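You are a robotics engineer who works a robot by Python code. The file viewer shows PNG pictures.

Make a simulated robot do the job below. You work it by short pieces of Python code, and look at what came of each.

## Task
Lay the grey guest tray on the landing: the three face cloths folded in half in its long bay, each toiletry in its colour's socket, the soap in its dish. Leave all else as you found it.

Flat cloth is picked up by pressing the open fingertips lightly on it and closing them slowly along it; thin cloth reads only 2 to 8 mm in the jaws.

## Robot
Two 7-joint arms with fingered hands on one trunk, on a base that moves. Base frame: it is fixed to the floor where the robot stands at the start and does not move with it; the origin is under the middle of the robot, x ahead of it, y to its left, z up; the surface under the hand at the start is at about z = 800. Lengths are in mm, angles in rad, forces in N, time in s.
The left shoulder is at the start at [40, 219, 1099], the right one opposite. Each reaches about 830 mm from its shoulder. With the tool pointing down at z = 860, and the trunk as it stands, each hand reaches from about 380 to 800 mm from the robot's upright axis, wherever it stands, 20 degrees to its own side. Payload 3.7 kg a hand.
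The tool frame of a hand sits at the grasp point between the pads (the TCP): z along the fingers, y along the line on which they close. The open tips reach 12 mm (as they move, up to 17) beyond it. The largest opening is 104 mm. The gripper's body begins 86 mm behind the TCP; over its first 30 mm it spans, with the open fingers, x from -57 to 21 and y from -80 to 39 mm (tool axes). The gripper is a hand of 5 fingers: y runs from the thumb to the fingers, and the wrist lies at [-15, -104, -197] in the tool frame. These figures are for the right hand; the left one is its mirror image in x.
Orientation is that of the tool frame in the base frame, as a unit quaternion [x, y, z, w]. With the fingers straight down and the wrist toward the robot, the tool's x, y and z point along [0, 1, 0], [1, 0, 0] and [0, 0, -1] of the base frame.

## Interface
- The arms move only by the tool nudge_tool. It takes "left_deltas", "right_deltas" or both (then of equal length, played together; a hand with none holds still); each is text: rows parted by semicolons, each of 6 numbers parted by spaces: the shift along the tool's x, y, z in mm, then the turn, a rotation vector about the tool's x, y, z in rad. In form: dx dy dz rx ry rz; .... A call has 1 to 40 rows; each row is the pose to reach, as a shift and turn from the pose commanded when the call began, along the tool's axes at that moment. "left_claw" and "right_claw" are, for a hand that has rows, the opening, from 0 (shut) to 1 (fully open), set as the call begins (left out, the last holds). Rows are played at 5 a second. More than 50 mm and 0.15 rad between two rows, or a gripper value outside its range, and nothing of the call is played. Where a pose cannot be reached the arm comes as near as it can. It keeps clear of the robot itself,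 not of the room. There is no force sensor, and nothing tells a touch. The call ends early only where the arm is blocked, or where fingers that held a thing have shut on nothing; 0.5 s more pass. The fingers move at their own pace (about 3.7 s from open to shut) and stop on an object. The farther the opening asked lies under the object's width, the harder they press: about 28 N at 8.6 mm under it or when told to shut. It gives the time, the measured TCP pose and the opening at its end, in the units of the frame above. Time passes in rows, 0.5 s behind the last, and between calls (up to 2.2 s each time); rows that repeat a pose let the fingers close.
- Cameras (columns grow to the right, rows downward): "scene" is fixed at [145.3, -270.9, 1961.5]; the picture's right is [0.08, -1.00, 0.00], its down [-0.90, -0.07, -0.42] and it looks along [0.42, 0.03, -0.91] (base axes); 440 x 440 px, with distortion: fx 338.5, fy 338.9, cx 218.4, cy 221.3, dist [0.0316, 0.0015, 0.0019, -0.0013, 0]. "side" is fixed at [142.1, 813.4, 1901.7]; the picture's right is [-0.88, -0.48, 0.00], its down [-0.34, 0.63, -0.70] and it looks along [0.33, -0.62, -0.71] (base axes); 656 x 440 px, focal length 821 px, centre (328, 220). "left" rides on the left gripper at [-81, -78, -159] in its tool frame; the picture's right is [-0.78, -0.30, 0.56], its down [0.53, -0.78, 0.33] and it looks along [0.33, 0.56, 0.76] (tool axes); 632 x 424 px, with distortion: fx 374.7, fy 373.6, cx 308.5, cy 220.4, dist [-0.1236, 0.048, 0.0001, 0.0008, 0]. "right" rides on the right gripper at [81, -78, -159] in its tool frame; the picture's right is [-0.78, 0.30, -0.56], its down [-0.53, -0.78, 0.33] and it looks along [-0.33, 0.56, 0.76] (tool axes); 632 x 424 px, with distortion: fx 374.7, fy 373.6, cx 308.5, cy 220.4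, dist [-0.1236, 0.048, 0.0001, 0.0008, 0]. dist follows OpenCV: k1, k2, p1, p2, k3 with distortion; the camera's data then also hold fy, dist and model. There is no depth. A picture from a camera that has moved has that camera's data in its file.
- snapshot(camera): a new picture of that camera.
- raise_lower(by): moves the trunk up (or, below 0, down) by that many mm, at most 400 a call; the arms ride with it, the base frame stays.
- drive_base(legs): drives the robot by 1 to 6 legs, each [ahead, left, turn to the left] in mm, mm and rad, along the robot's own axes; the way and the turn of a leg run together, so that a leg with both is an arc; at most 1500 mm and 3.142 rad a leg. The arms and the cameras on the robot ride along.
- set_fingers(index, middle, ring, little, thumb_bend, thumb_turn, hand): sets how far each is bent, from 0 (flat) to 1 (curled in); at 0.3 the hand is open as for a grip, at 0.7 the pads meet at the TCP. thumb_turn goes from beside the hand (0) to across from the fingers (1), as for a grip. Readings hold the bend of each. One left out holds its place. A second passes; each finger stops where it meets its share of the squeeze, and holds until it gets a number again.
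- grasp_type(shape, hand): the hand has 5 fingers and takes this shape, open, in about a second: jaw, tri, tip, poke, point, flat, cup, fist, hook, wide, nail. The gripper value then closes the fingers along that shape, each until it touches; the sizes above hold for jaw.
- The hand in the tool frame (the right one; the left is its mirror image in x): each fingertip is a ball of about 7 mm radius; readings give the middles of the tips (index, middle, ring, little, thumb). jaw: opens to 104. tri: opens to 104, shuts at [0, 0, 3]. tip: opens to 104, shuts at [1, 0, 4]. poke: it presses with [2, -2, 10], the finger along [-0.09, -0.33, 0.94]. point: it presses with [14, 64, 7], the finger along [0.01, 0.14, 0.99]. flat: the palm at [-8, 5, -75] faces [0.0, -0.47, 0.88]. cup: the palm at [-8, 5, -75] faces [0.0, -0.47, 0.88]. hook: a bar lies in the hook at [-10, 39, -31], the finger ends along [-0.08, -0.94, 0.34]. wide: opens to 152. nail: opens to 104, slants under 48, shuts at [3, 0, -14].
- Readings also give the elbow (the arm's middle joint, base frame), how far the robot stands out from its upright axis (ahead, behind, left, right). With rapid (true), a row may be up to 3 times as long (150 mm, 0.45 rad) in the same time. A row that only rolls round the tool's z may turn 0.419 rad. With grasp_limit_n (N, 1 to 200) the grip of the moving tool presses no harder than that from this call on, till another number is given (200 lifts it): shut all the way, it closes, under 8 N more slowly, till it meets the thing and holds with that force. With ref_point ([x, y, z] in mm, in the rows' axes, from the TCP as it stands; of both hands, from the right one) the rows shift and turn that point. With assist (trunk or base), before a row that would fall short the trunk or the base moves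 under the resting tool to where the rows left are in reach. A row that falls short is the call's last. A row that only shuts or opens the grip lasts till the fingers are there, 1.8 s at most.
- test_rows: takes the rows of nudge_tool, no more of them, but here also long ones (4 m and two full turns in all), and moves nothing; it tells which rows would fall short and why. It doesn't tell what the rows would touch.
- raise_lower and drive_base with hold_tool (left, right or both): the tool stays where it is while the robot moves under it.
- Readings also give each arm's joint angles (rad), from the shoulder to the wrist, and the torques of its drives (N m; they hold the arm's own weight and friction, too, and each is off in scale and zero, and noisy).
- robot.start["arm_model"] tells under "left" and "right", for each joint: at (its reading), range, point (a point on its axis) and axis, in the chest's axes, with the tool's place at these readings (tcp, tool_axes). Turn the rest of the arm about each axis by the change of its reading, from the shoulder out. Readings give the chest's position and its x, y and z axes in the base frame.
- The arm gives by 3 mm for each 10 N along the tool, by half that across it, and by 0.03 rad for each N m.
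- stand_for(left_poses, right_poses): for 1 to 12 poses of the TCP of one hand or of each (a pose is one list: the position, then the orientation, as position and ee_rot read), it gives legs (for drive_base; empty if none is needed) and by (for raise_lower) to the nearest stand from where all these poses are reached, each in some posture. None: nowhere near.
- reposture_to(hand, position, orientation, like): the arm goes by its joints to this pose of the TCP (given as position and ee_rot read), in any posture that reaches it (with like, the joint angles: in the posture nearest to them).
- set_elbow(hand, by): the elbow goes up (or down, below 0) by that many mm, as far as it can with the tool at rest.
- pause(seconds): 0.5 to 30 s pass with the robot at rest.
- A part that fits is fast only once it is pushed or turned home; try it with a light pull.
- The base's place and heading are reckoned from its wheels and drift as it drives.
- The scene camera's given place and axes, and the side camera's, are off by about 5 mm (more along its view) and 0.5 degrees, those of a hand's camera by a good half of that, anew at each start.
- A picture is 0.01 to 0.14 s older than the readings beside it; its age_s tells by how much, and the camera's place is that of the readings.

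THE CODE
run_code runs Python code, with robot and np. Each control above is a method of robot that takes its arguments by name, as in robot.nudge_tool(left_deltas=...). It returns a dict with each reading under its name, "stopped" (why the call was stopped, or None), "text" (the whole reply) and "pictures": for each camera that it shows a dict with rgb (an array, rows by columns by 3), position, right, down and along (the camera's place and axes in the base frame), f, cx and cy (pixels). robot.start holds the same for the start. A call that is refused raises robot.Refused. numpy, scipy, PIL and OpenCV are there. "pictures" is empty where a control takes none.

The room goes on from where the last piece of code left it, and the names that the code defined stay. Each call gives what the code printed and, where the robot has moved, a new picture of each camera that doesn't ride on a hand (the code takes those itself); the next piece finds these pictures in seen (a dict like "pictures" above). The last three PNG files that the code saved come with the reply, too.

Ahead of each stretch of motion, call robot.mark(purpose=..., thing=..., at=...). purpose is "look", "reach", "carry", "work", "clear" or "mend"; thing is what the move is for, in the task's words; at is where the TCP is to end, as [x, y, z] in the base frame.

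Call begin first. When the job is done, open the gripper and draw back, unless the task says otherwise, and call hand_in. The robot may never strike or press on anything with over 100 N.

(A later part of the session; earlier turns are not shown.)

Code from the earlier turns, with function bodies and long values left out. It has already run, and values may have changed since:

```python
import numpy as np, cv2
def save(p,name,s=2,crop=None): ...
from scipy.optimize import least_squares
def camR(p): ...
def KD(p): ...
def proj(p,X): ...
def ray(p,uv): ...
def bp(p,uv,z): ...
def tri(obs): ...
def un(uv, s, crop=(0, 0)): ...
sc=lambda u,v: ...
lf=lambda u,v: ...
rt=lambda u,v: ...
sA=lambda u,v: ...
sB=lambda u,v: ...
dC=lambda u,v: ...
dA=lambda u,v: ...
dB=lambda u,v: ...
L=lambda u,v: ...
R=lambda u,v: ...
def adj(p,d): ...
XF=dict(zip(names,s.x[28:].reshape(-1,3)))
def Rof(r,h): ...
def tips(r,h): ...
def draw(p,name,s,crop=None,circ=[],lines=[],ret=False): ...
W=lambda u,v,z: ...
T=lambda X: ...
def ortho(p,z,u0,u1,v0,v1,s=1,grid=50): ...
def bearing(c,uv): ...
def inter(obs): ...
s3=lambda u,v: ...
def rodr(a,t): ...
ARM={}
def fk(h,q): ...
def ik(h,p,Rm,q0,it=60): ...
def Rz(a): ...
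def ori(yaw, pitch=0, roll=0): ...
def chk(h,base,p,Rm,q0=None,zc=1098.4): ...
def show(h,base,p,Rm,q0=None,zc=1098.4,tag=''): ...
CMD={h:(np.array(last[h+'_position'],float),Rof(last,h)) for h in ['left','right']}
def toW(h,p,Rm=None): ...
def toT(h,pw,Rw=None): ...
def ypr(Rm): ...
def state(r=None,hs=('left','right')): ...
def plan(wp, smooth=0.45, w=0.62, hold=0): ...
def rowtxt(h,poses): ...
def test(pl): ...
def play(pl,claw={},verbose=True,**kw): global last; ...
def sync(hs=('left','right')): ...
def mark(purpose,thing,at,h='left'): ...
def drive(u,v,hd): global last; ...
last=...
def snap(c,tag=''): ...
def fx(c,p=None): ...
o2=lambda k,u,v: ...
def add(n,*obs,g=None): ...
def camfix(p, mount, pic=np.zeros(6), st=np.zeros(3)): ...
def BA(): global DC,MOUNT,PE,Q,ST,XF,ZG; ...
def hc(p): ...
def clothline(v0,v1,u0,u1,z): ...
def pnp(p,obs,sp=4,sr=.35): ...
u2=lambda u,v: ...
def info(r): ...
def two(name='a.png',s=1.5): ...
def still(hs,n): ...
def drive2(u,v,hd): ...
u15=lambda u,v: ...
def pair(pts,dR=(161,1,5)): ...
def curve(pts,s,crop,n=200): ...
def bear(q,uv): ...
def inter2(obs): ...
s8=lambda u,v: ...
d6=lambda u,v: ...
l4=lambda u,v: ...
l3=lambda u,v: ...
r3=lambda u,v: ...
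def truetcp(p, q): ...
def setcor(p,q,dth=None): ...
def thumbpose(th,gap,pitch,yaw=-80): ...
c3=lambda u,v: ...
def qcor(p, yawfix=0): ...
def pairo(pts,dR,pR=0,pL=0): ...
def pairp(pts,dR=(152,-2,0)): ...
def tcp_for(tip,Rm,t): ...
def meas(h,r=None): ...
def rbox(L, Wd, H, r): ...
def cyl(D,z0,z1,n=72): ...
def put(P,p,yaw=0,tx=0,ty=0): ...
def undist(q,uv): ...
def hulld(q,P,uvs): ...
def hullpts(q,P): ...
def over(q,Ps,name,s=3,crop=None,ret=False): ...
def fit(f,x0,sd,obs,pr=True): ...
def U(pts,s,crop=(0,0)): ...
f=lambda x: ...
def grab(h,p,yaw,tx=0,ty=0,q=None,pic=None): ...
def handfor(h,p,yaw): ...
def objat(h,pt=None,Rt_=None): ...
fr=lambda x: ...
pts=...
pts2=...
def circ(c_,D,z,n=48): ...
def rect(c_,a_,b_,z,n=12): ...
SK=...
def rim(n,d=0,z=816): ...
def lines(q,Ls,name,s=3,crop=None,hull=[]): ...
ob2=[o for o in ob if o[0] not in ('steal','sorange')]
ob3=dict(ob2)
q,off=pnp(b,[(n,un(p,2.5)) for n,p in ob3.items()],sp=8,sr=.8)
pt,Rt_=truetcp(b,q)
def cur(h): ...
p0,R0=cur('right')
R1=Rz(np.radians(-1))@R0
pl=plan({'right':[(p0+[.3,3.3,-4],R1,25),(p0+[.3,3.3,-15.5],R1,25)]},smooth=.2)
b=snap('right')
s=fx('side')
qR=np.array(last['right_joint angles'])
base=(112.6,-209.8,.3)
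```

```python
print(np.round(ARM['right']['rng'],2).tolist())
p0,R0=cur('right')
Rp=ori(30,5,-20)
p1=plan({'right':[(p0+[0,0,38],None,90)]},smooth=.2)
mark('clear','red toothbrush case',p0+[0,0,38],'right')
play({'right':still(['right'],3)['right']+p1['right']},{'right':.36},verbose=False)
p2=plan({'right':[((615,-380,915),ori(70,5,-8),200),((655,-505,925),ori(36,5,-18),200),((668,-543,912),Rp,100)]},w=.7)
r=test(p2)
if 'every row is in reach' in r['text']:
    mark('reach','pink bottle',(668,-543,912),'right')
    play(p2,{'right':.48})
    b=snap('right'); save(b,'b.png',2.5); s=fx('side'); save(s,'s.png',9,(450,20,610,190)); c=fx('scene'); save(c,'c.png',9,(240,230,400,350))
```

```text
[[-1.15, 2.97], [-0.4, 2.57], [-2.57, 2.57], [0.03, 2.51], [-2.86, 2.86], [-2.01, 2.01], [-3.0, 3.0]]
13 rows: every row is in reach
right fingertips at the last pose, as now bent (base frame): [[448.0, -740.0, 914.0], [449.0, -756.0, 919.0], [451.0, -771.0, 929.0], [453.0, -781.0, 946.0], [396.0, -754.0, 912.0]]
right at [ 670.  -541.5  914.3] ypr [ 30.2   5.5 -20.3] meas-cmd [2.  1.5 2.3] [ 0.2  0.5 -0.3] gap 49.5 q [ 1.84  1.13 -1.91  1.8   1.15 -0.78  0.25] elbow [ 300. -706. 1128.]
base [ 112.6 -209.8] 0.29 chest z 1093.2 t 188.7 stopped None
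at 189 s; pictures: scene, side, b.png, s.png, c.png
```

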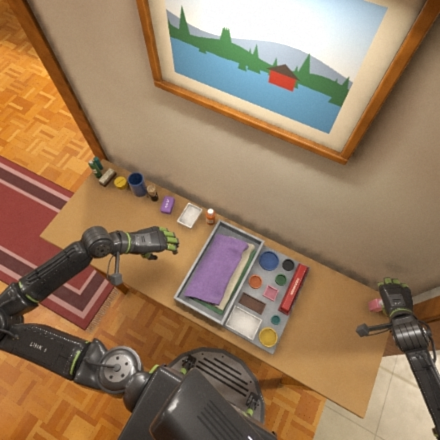

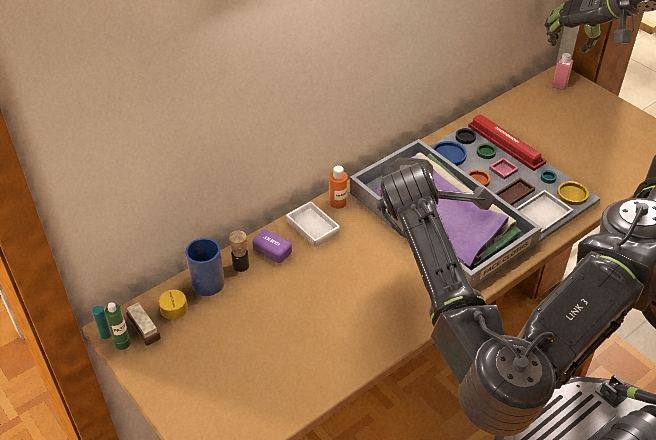

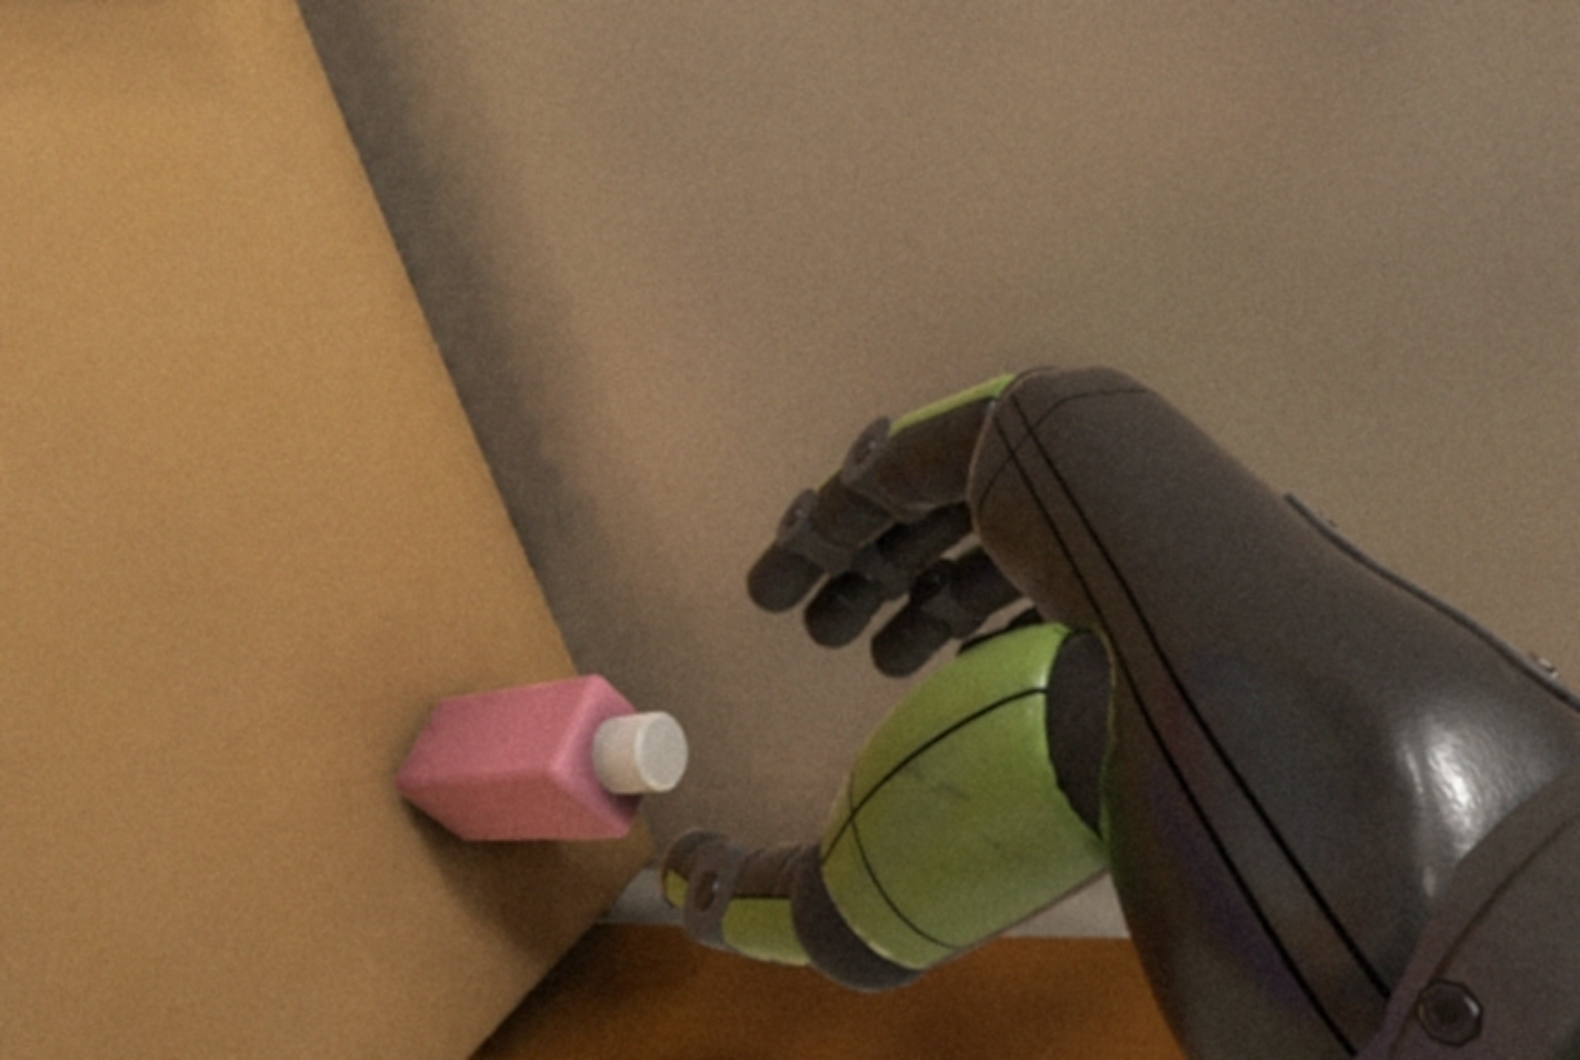

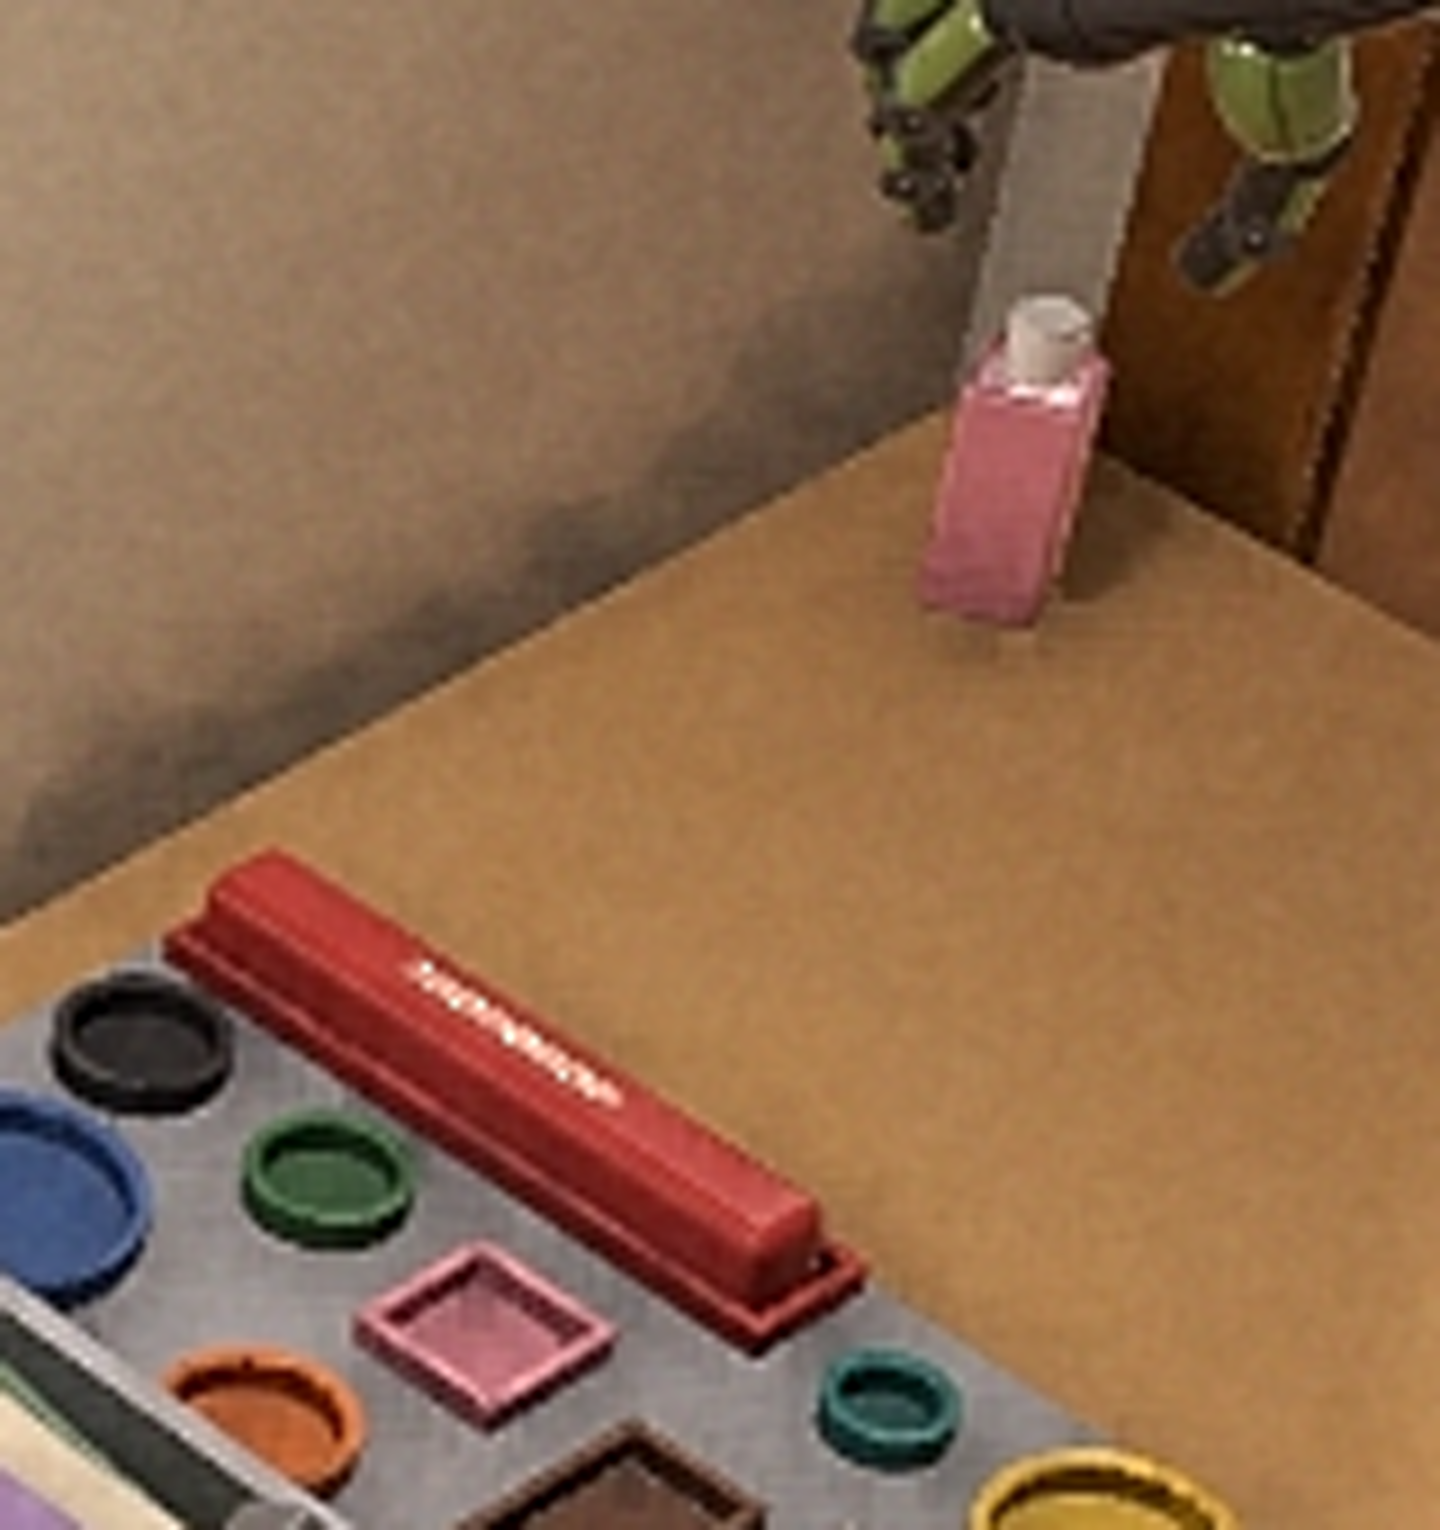

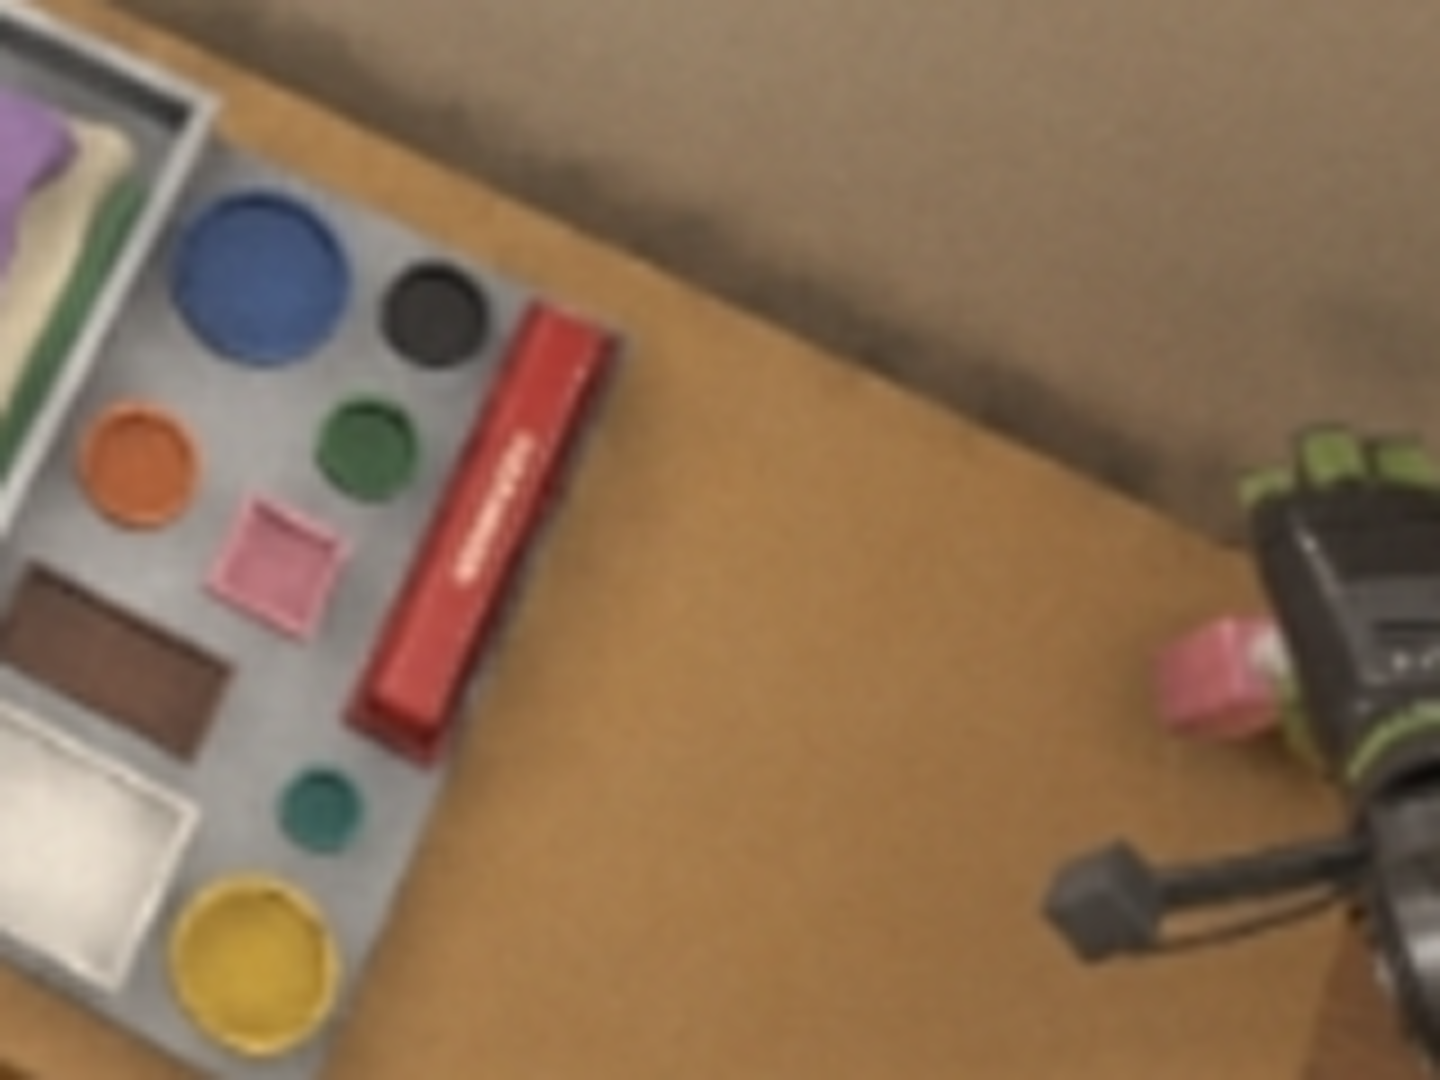

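```python
q=qcor(b); cs=(450,20,610,190)
fp=lambda x:[put(rbox(x[3],x[3],x[4],x[5]),(x[0],x[1],799),x[2]),put(cyl(x[6],x[4],x[7]),(x[0],x[1],799))]
o1=U([(437,702),(500,690),(590,675),(605,680),(625,702),(400,775),(418,738),(400,792),(430,815),(468,840),(550,839),(622,836),(635,812)],2.5)
o2=U([(655,712),(688,750),(678,722),(655,793),(680,780),(625,715),(625,794)],2.5)
o3=U([(918,595),(940,490),(965,385),(935,610),(1020,628),(1062,570),(1085,470),(1110,370)],9,cs)
o4=U([(1050,294),(1090,320),(1012,315)],9,cs)
xp=fit(fp,[674,-550,30,28,68,3,16,82],[5,5,10,3,5,1.5,3,5],[(q,0,o1),(q,1,o2),(s,0,o3),(s,1,o4)])
over(q,fp(xp),'b.png',8,(150,250,300,350))
o=U([(205,895),(270,848),(500,995),(700,1130),(815,1212),(820,1235),(240,865)],9,cs)
o2=U([(537,308),(603,337),(450,505),(520,540),(365,700),(440,730)],9,(240,230))
xr=fit(fr,[602,-291.8,808,180,0,0],[1,1.5,5,1,1,3],[(s,0,o)])
```

```text
fit [ 674.9 -549.8   25.9   30.7   65.1    3.8   18.6   80.5] sd [0.4 0.2 1.4 0.8 0.9 1.1 0.4 0.5] res [ 0.5 -0.3  0.2  0.6 -0.2 -1.4 -0.2 -0.2  0.1  0.5  0.1 -0.1 -0.2  0.1  0.1  0.1  0.  -0.4  0.3 -0.1 -0.3 -0.3 -0.1  0.3 -0.1  0.4  0.2  0.2  0.2  0.1 -0.2]
fit [ 602.9 -290.3  808.4  179.9   -0.2   -0.7] sd [1.2 1.7 1.7 0.8 1.  0.9] res [ 0.4  0.1  0.1  0.1 -0.2 -0.3 -0. ]
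at 189 s; pictures: b.png
```

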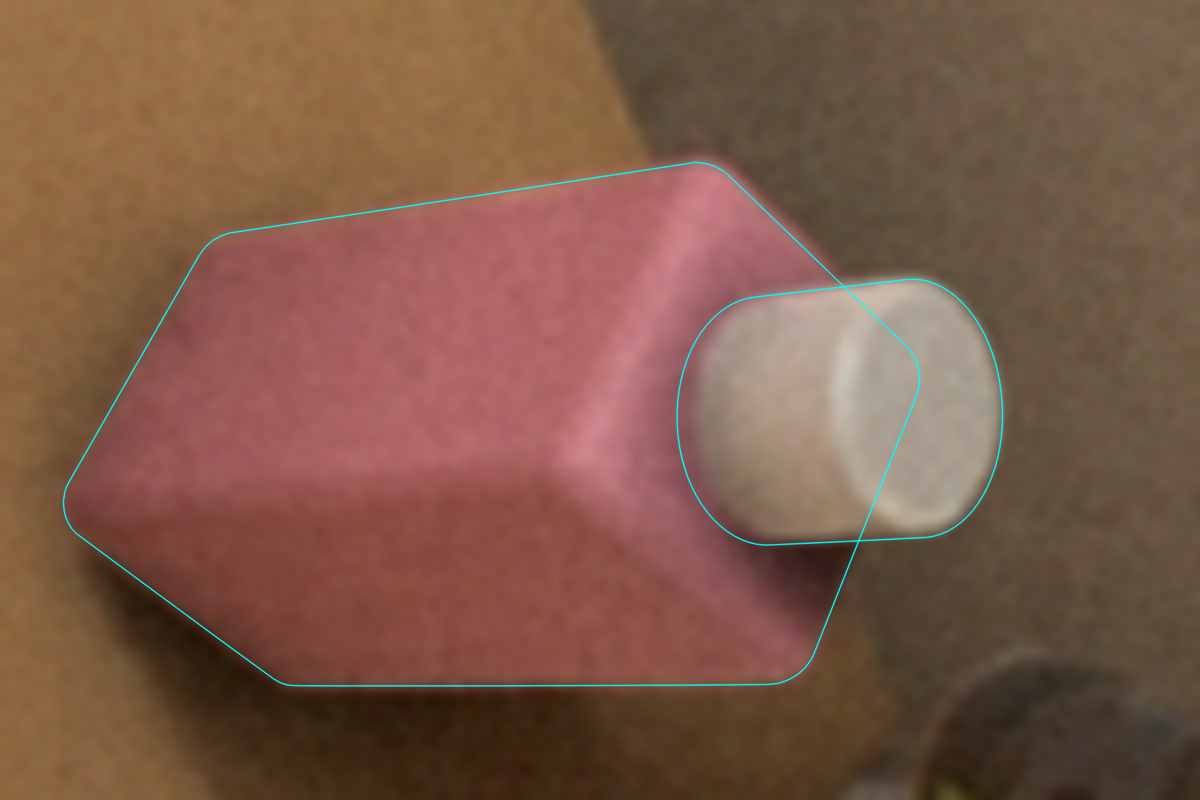

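```python
Rp=ori(26,4.5,-19.7); tg=np.array([674.2,-548.4,851])-[2,1.5,2]
pl=plan({'right':[(tg+[0,0,42],Rp,60),(tg,Rp,70)]},smooth=.3)
mark('reach','pink bottle',tg,'right')
play(pl,{'right':.46})
r=play(still(['right'],1),{'right':0},grasp_limit_n=10)
print(last['right_fingertips'])
b=snap('right'); save(b,'b.png',2.5)
```

```text
right at [ 674.6 -548.5  850.3] ypr [ 26.5   5.  -19.7] meas-cmd [2.4 1.4 1.3] [0.5 0.5 0. ] gap 48.4 q [ 1.72  1.1  -1.95  1.76  0.96 -0.7   0.44] elbow [ 313. -700. 1111.]
base [ 112.6 -209.8] 0.29 chest z 1094.3 t 190.4 stopped None
right at [ 674.9 -548.3  850.8] ypr [ 26.5   5.  -19.7] meas-cmd [2.7 1.6 1.8] [0.5 0.5 0. ] gap 24.4 q [ 1.72  1.1  -1.95  1.76  0.96 -0.7   0.44] elbow [ 313. -700. 1111.]
base [ 112.6 -209.8] 0.29 chest z 1094.3 t 192.1 stopped None
[[6.0, 19.0, 4.0], [-11.4, 18.9, 4.6], [-28.2, 13.6, 0.1], [-43.5, 15.2, -12.3], [-0.3, -21.0, 3.1]]
at 192 s; pictures: scene, side, b.png
```

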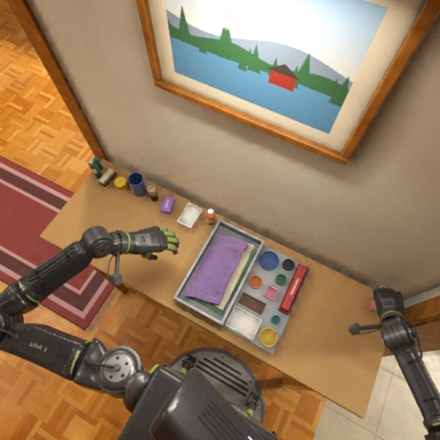

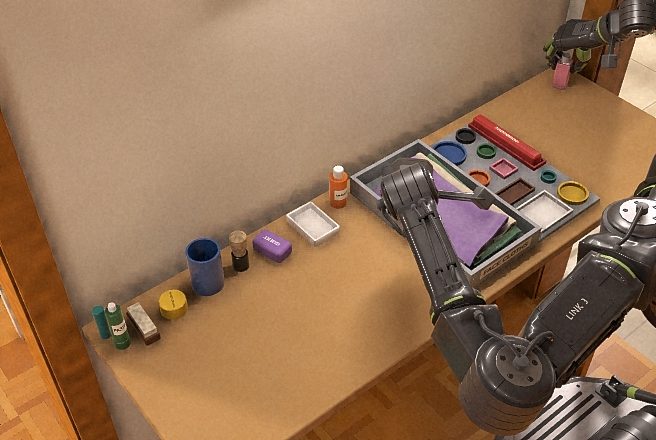

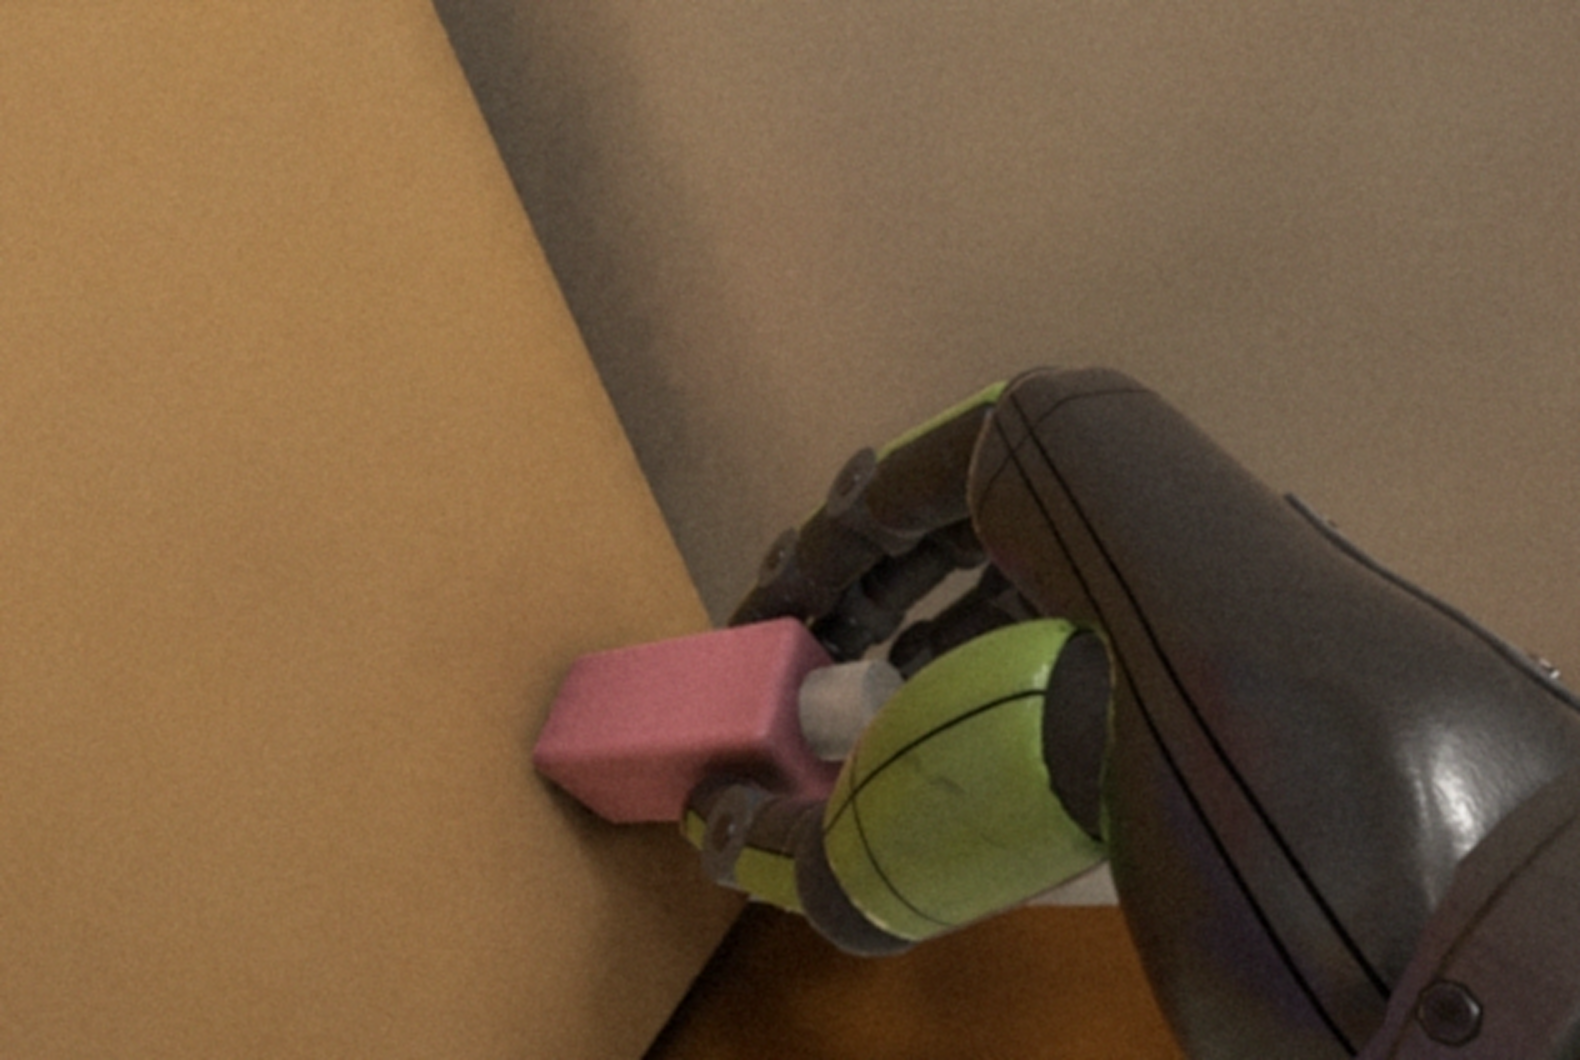

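```python
q=qcor(b)
o1=U([(578,658),(700,630),(792,618),(806,627),(830,657),(534,752),(555,703),(538,770),(575,797),(615,821),(670,822)],2.5)
f1=lambda x: put(rbox(29.5,29.5,65.5,3.2),(x[0],x[1],799),x[2],x[3],x[4])
x1=fit(f1,[674.9,-549.8,26,0,0],[4,4,8,2,2],[(q,0,o1)])
grab('right',(x1[0],x1[1],799),x1[2],x1[3],x1[4])
ph,Rh=handfor('right',(551.5,-229.8,825),0); print(ph,ypr(Rh))
p0,R0=cur('right')
pl=plan({'right':[(p0+[-4,4,35],None,90),((620,-420,912),ori(16,5,-20),200),(ph+[10,-35,32],Rh,200),(ph+[0,-2,22],Rh,110),(ph+[0,-2,-1],Rh,60)]})
r=test(pl)
if 'every row is in reach' in r['text']:
    mark('carry','pink bottle',ph,'right')
    play(pl)
    b=snap('right'); save(b,'b.png',2.5); s=fx('side'); save(s,'s.png',10,(450,90,580,200))
```

```text
fit [ 675.1 -549.7   24.6   -0.8    1.2] sd [0.4 0.3 1.3 1.  0.9] res [ 0.7  1.9 -0.2  0.5 -0.2 -0.3 -0.2  0.1 -0.   0.   1.7]
in hand [16.1 -5.  49. ]
[ 550.66 -228.67  876.8 ] [  1.88   6.42 -19.46]
16 rows: every row is in reach
right fingertips at the last pose, as now bent (base frame): [[446.0, -418.0, 876.0], [440.0, -432.0, 882.0], [430.0, -444.0, 891.0], [426.0, -453.0, 907.0], [407.0, -409.0, 874.0]]
right at [ 551.1 -229.2  876.6] ypr [  2.2   6.7 -19.5] meas-cmd [0.5 1.4 0.8] [ 0.3  0.3 -0.1] gap 24.6 q [ 1.7   0.16 -1.81  1.96  0.9  -1.77  1.66] elbow [ 466. -457. 1130.]
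base [ 112.6 -209.8] 0.29 chest z 1094.5 t 195.8 stopped None
at 196 s; pictures: scene, side, b.png, s.png
```

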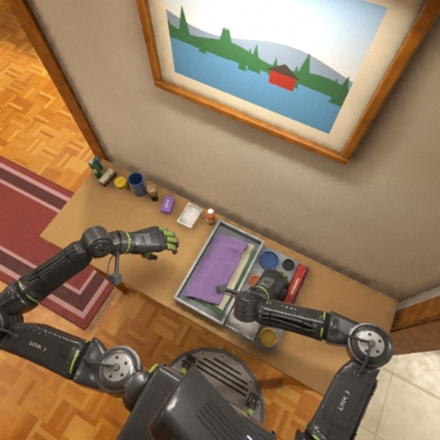

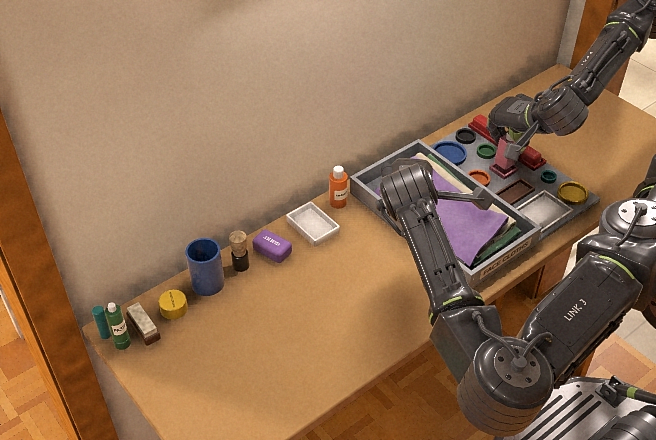

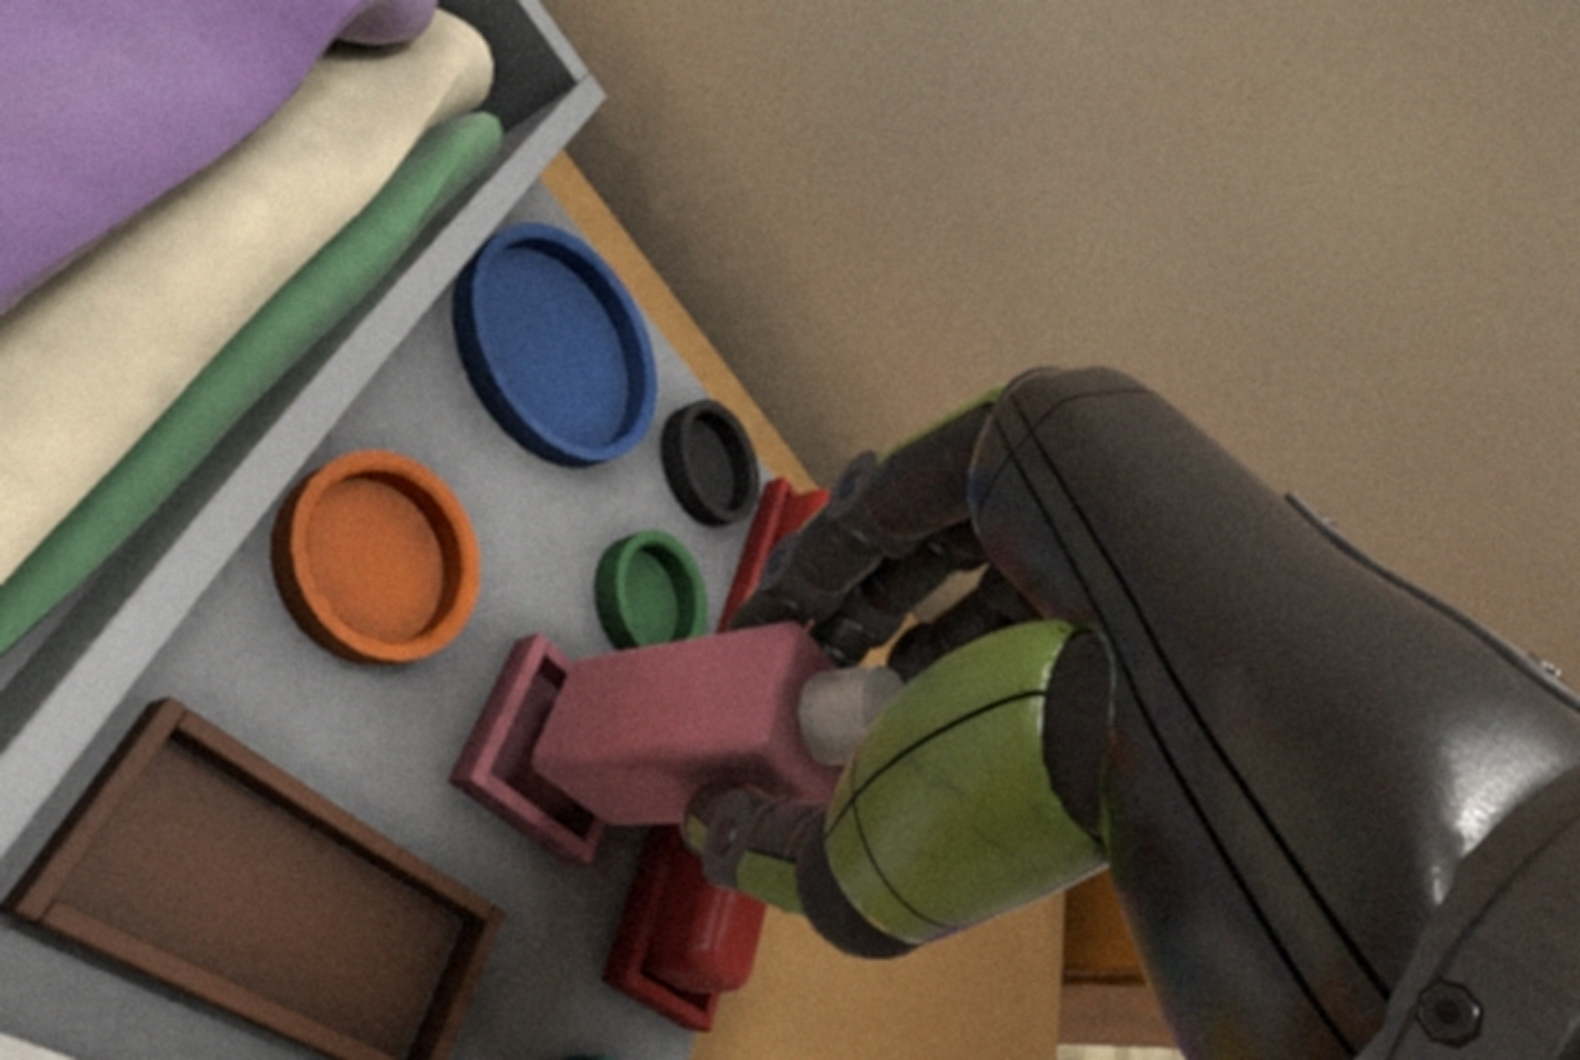

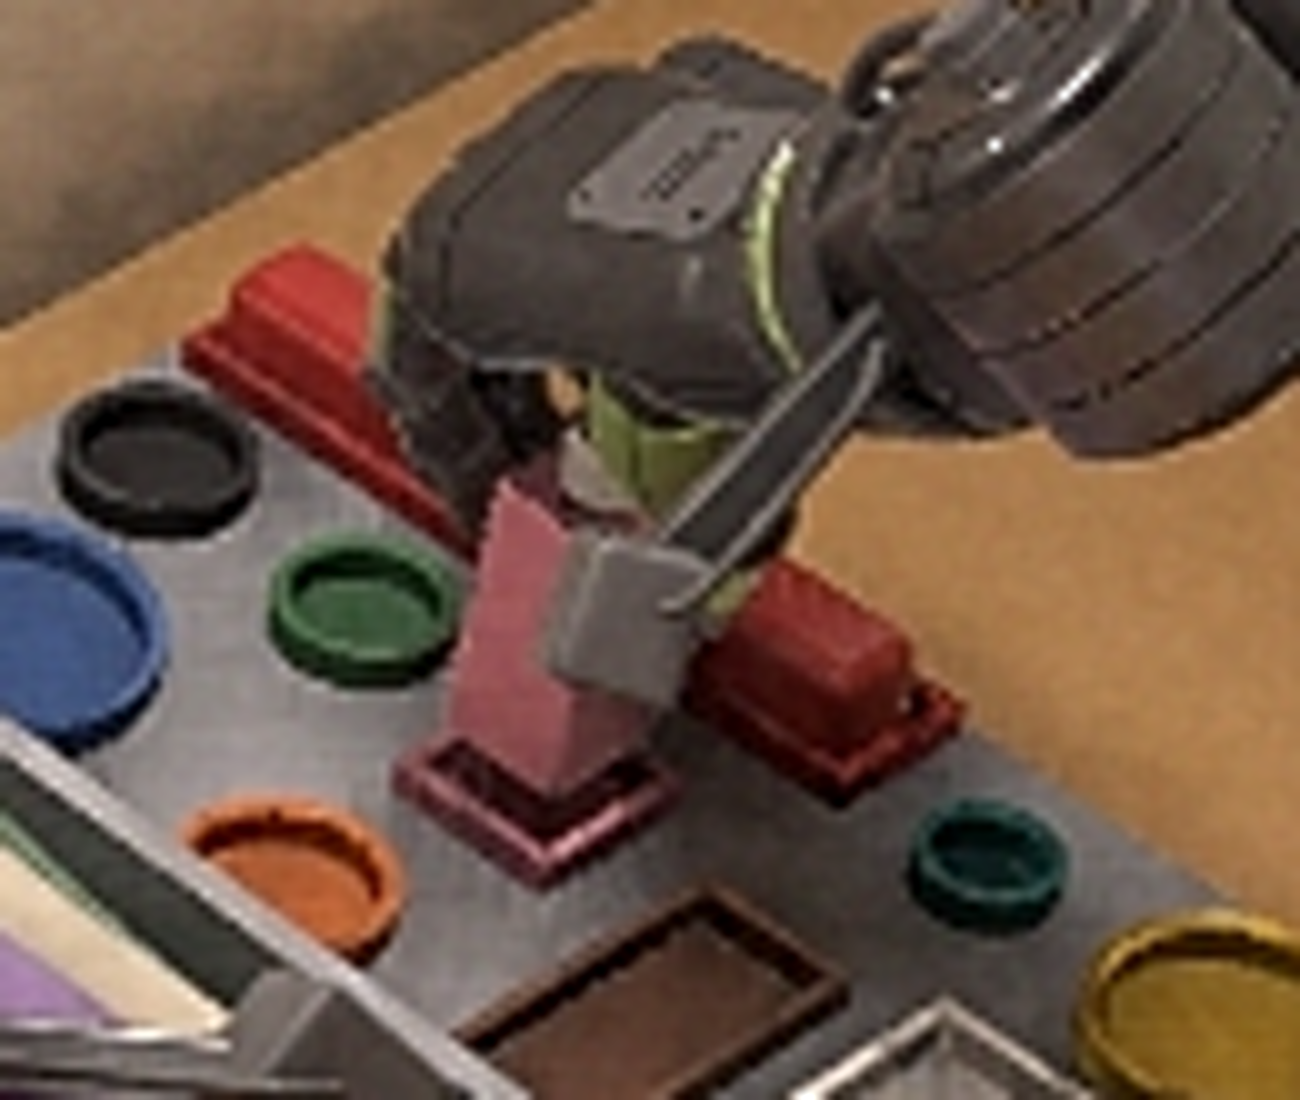

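```python
ZP=808.
def skm(n,k=None,zp=None):
    k=np.array(SK[n] if k is None else k,float); zp=ZP if zp is None else zp
    if len(k)==3: return cyl(k[2],zp,816)+[k[0],k[1],0]
    return np.vstack([rect(k,k[2],k[3],zp,1),rect(k,k[2],k[3],816,1)])
def pnp2(p,cor,hul,sp=8,sr=.8,free=[],pr=True):
    def parts(x):
        q=camfix(p,MOUNT[p['cam']],x[:6]); K={n:np.array(SK[n],float) for n in hul}
        for i,n in enumerate(free): K[n][:3]+=x[6+3*i:9+3*i]
        return q,K
    def res(x):
        q,K=parts(x)
        return np.concatenate([x[:6]/[sp,sp,sp,sr,sr,sr],x[6:]/np.tile([1,1,3],len(free))]+[(proj(q,XF[n])-uv)/.9 for n,uv in cor]+[hulld(q,skm(n,K[n]),uvs)/.8 for n,uvs in hul.items()])
    s_=least_squares(res,np.zeros(6+3*len(free)),loss='soft_l1'); q,K=parts(s_.x)
    pt,Rt_=truetcp(p,q); pm,Rm=meas(p['cam'],p['r'])
    if pr: print('true',pt.round(1),ypr(Rt_).round(1),'true-meas',(pt-pm).round(1),(ypr(Rt_)-ypr(Rm)).round(1),'res',(s_.fun[6+3*len(free):]*.85).round(1),{n:K[n].round(1) for n in free})
    return q,K
def C_(l,s=2.5,crop=(0,0)): return [(n,un(p,s,crop)) for n,p in l]
cor=C_([('spFL',(540,634)),('spNL',(467,782)),('spNR',(591,861)),('sbFL',(168,699)),('sbFR',(503,912)),('sbNL',(12,909)),('bFR',(606,97)),('srFL',(781,479)),('srNR',(711,1029))])
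hul={'blue':U([(530,224),(590,250),(640,315),(656,385),(635,440),(585,466),(520,445),(470,380),(453,315),(478,250)],2.5),
     'orange':U([(368,451),(440,475),(480,560),(455,630),(390,663),(310,635),(272,550),(305,480)],2.5),
     'black':U([(705,399),(745,425),(760,475),(750,510),(720,526),(675,495),(660,445),(678,410)],2.5),
     'green':U([(648,531),(690,555),(707,600),(595,590),(612,548),(605,630)],2.5)}
q,K=pnp2(b,cor,hul,free=list(hul))
o1=U([(575,663),(690,640),(792,623),(807,633),(832,662),(532,755),(553,710),(537,774),(575,802),(613,824),(670,824)],2.5)
o2=U([(440,728),(465,620),(500,482),(490,765),(550,797),(600,770),(650,738)],10,(450,90))
f2=lambda x: put(rbox(29.5,29.5,65.5,3.2),x[:3],x[3],x[4],x[5])
x2=fit(f2,[551.5,-229.8,truetcp(b,q)[0][2]-51.8,0,0,0],[4,4,1,8,3,3],[(q,0,o1),(s,0,o2)])
lines(q,[rim(n,d) for n in SK for d in (0,4)],'b.png',4,(0,60,400,424),[f2(x2)])
```

```text
true [ 550.2 -228.4  877.6] [  2.2   6.9 -19.4] true-meas [-0.9  0.9  1. ] [-0.   0.1  0.2] res [-1.2 -0.5  0.1 -2.1 -2.   1.2  0.6  0.9  2.   0.2 -0.2 -0.8  0.1 -0.7  1.  -1.8 -0.2  0.3  0.5 -0.   0.4  0.3 -1.2 -0.1  0.3 -0.1  0.2 -0.5 -0.1  1.3  0.4
 -1.5  0.   0.1  0.5 -0.7  0.   0.9  0.3 -0.9  0.1 -0.   0.7 -0.5  0.2 -0.   0.1  0.4 -0.8 -0.1] {'blue': array([ 652.5, -178. ,   69.4]), 'orange': array([ 562.8, -168. ,   46.2]), 'black': array([ 670.5, -244.4,   41.8]), 'green': array([ 610. , -242.8,   39.1])}
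fit [ 550.7 -228.6  826.2    0.5    0.9   -0.5] sd [0.4 0.6 0.9 1.2 1.  0.8] res [ 0.1  0.4 -0.2  0.1  0.1  0.1 -0.5  0.2  0.1 -0.2  0.8  1.   0.5 -0.   0.5 -0.2 -0.3  0.1]
at 196 s; pictures: b.png
```

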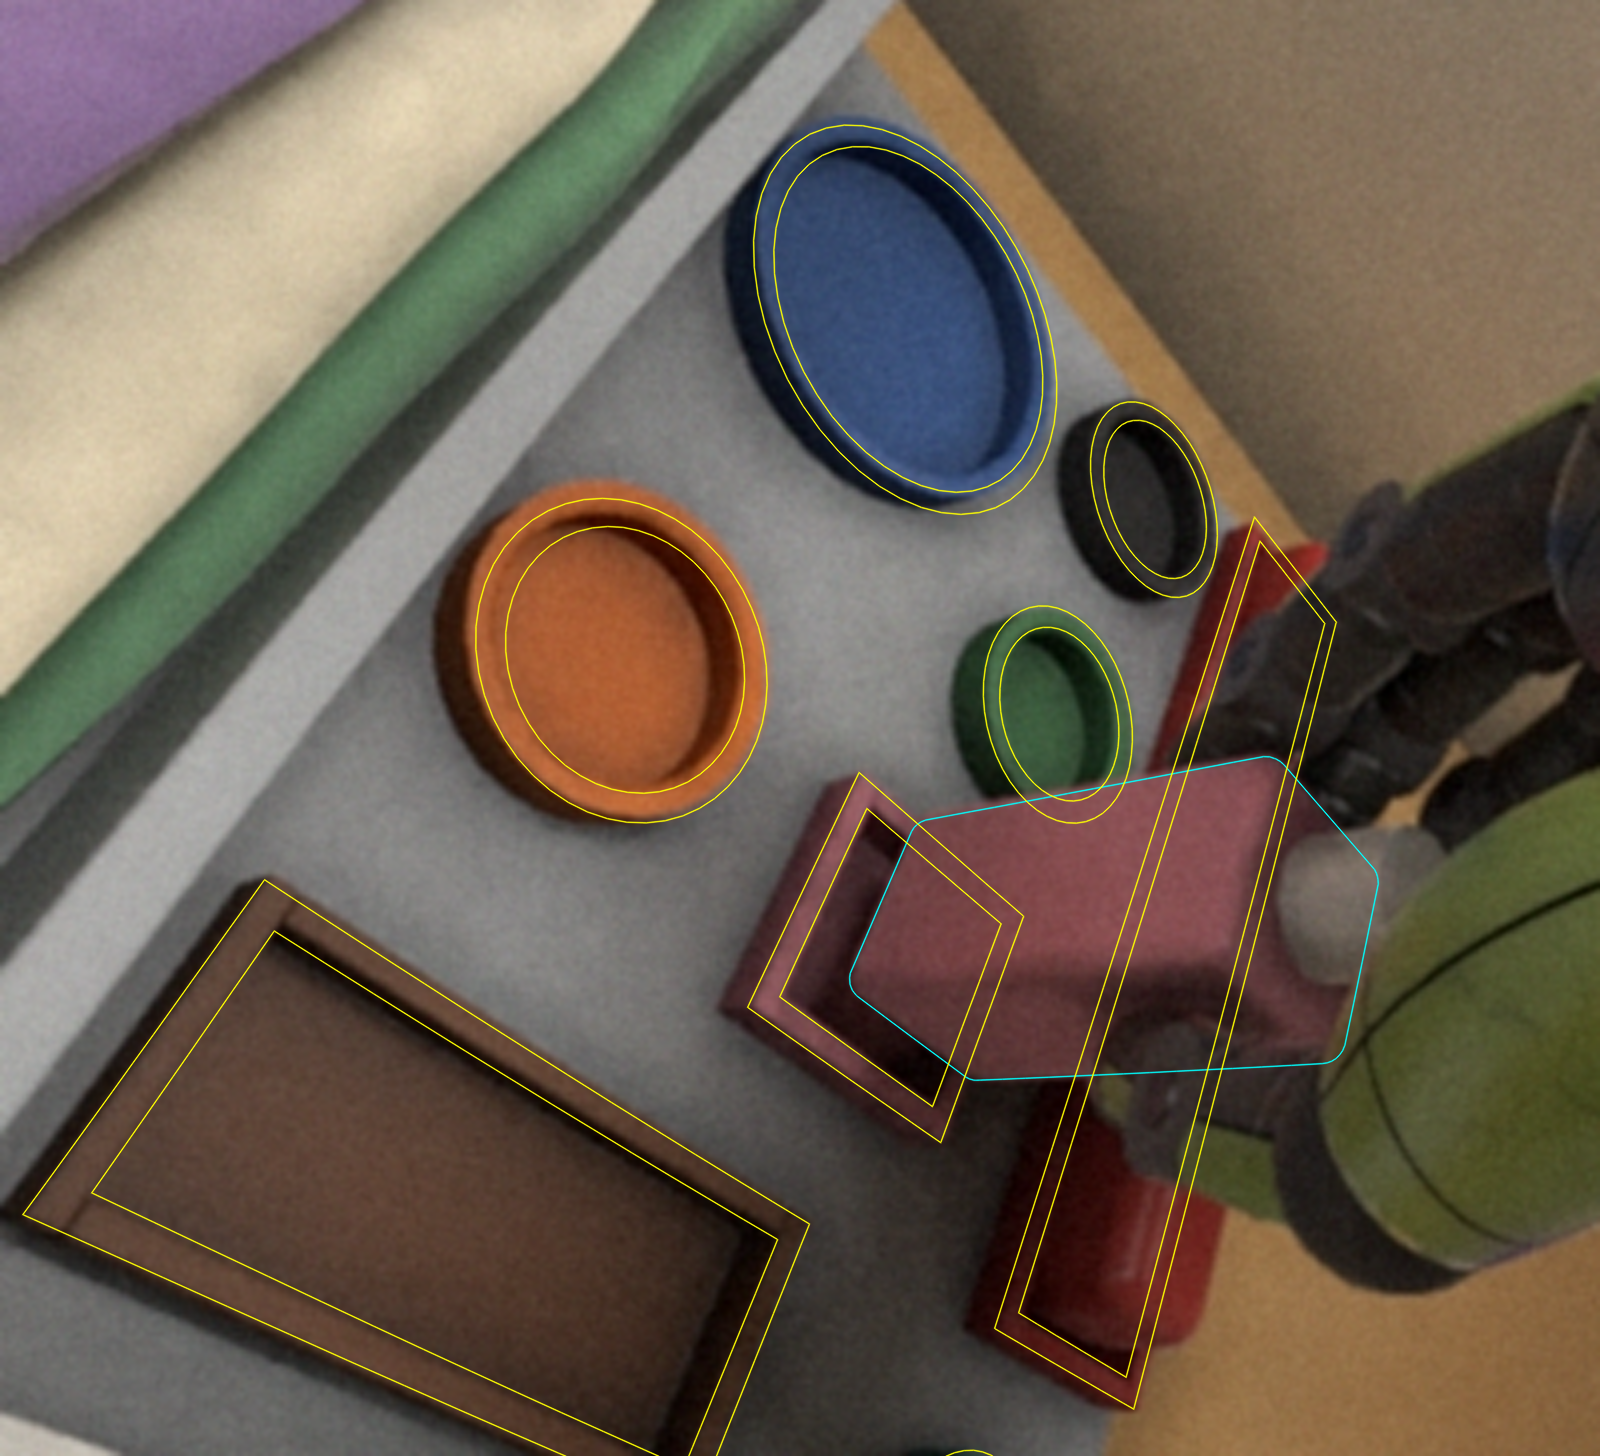

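```python
SK.update(blue=[652.2,-178.3,69.5],orange=[562.4,-168.4,46],black=[670.4,-244.5,41.8],green=[610,-242.6,39.2])
p0,R0=cur('right'); d=np.array([.8,-1.1,0])
pl=plan({'right':[(p0+d+[0,0,-5],R0,30),(p0+d+[0,0,-17.5],R0,25)]},smooth=.2)
mark('carry','pink bottle',p0+d+[0,0,-17.5],'right')
play(pl)
b=snap('right'); save(b,'b.png',4,(140,200,420,400))
```

```text
right at [ 551.7 -229.6  862.1] ypr [  2.2   7.  -19.4] meas-cmd [0.2 2.2 3.8] [0.3 0.5 0. ] gap 25.0 q [ 1.67  0.16 -1.83  1.96  0.86 -1.76  1.67] elbow [ 467. -456. 1120.]
base [ 112.6 -209.8] 0.29 chest z 1094.6 t 197.1 stopped None
at 197 s; pictures: scene, side, b.png
```

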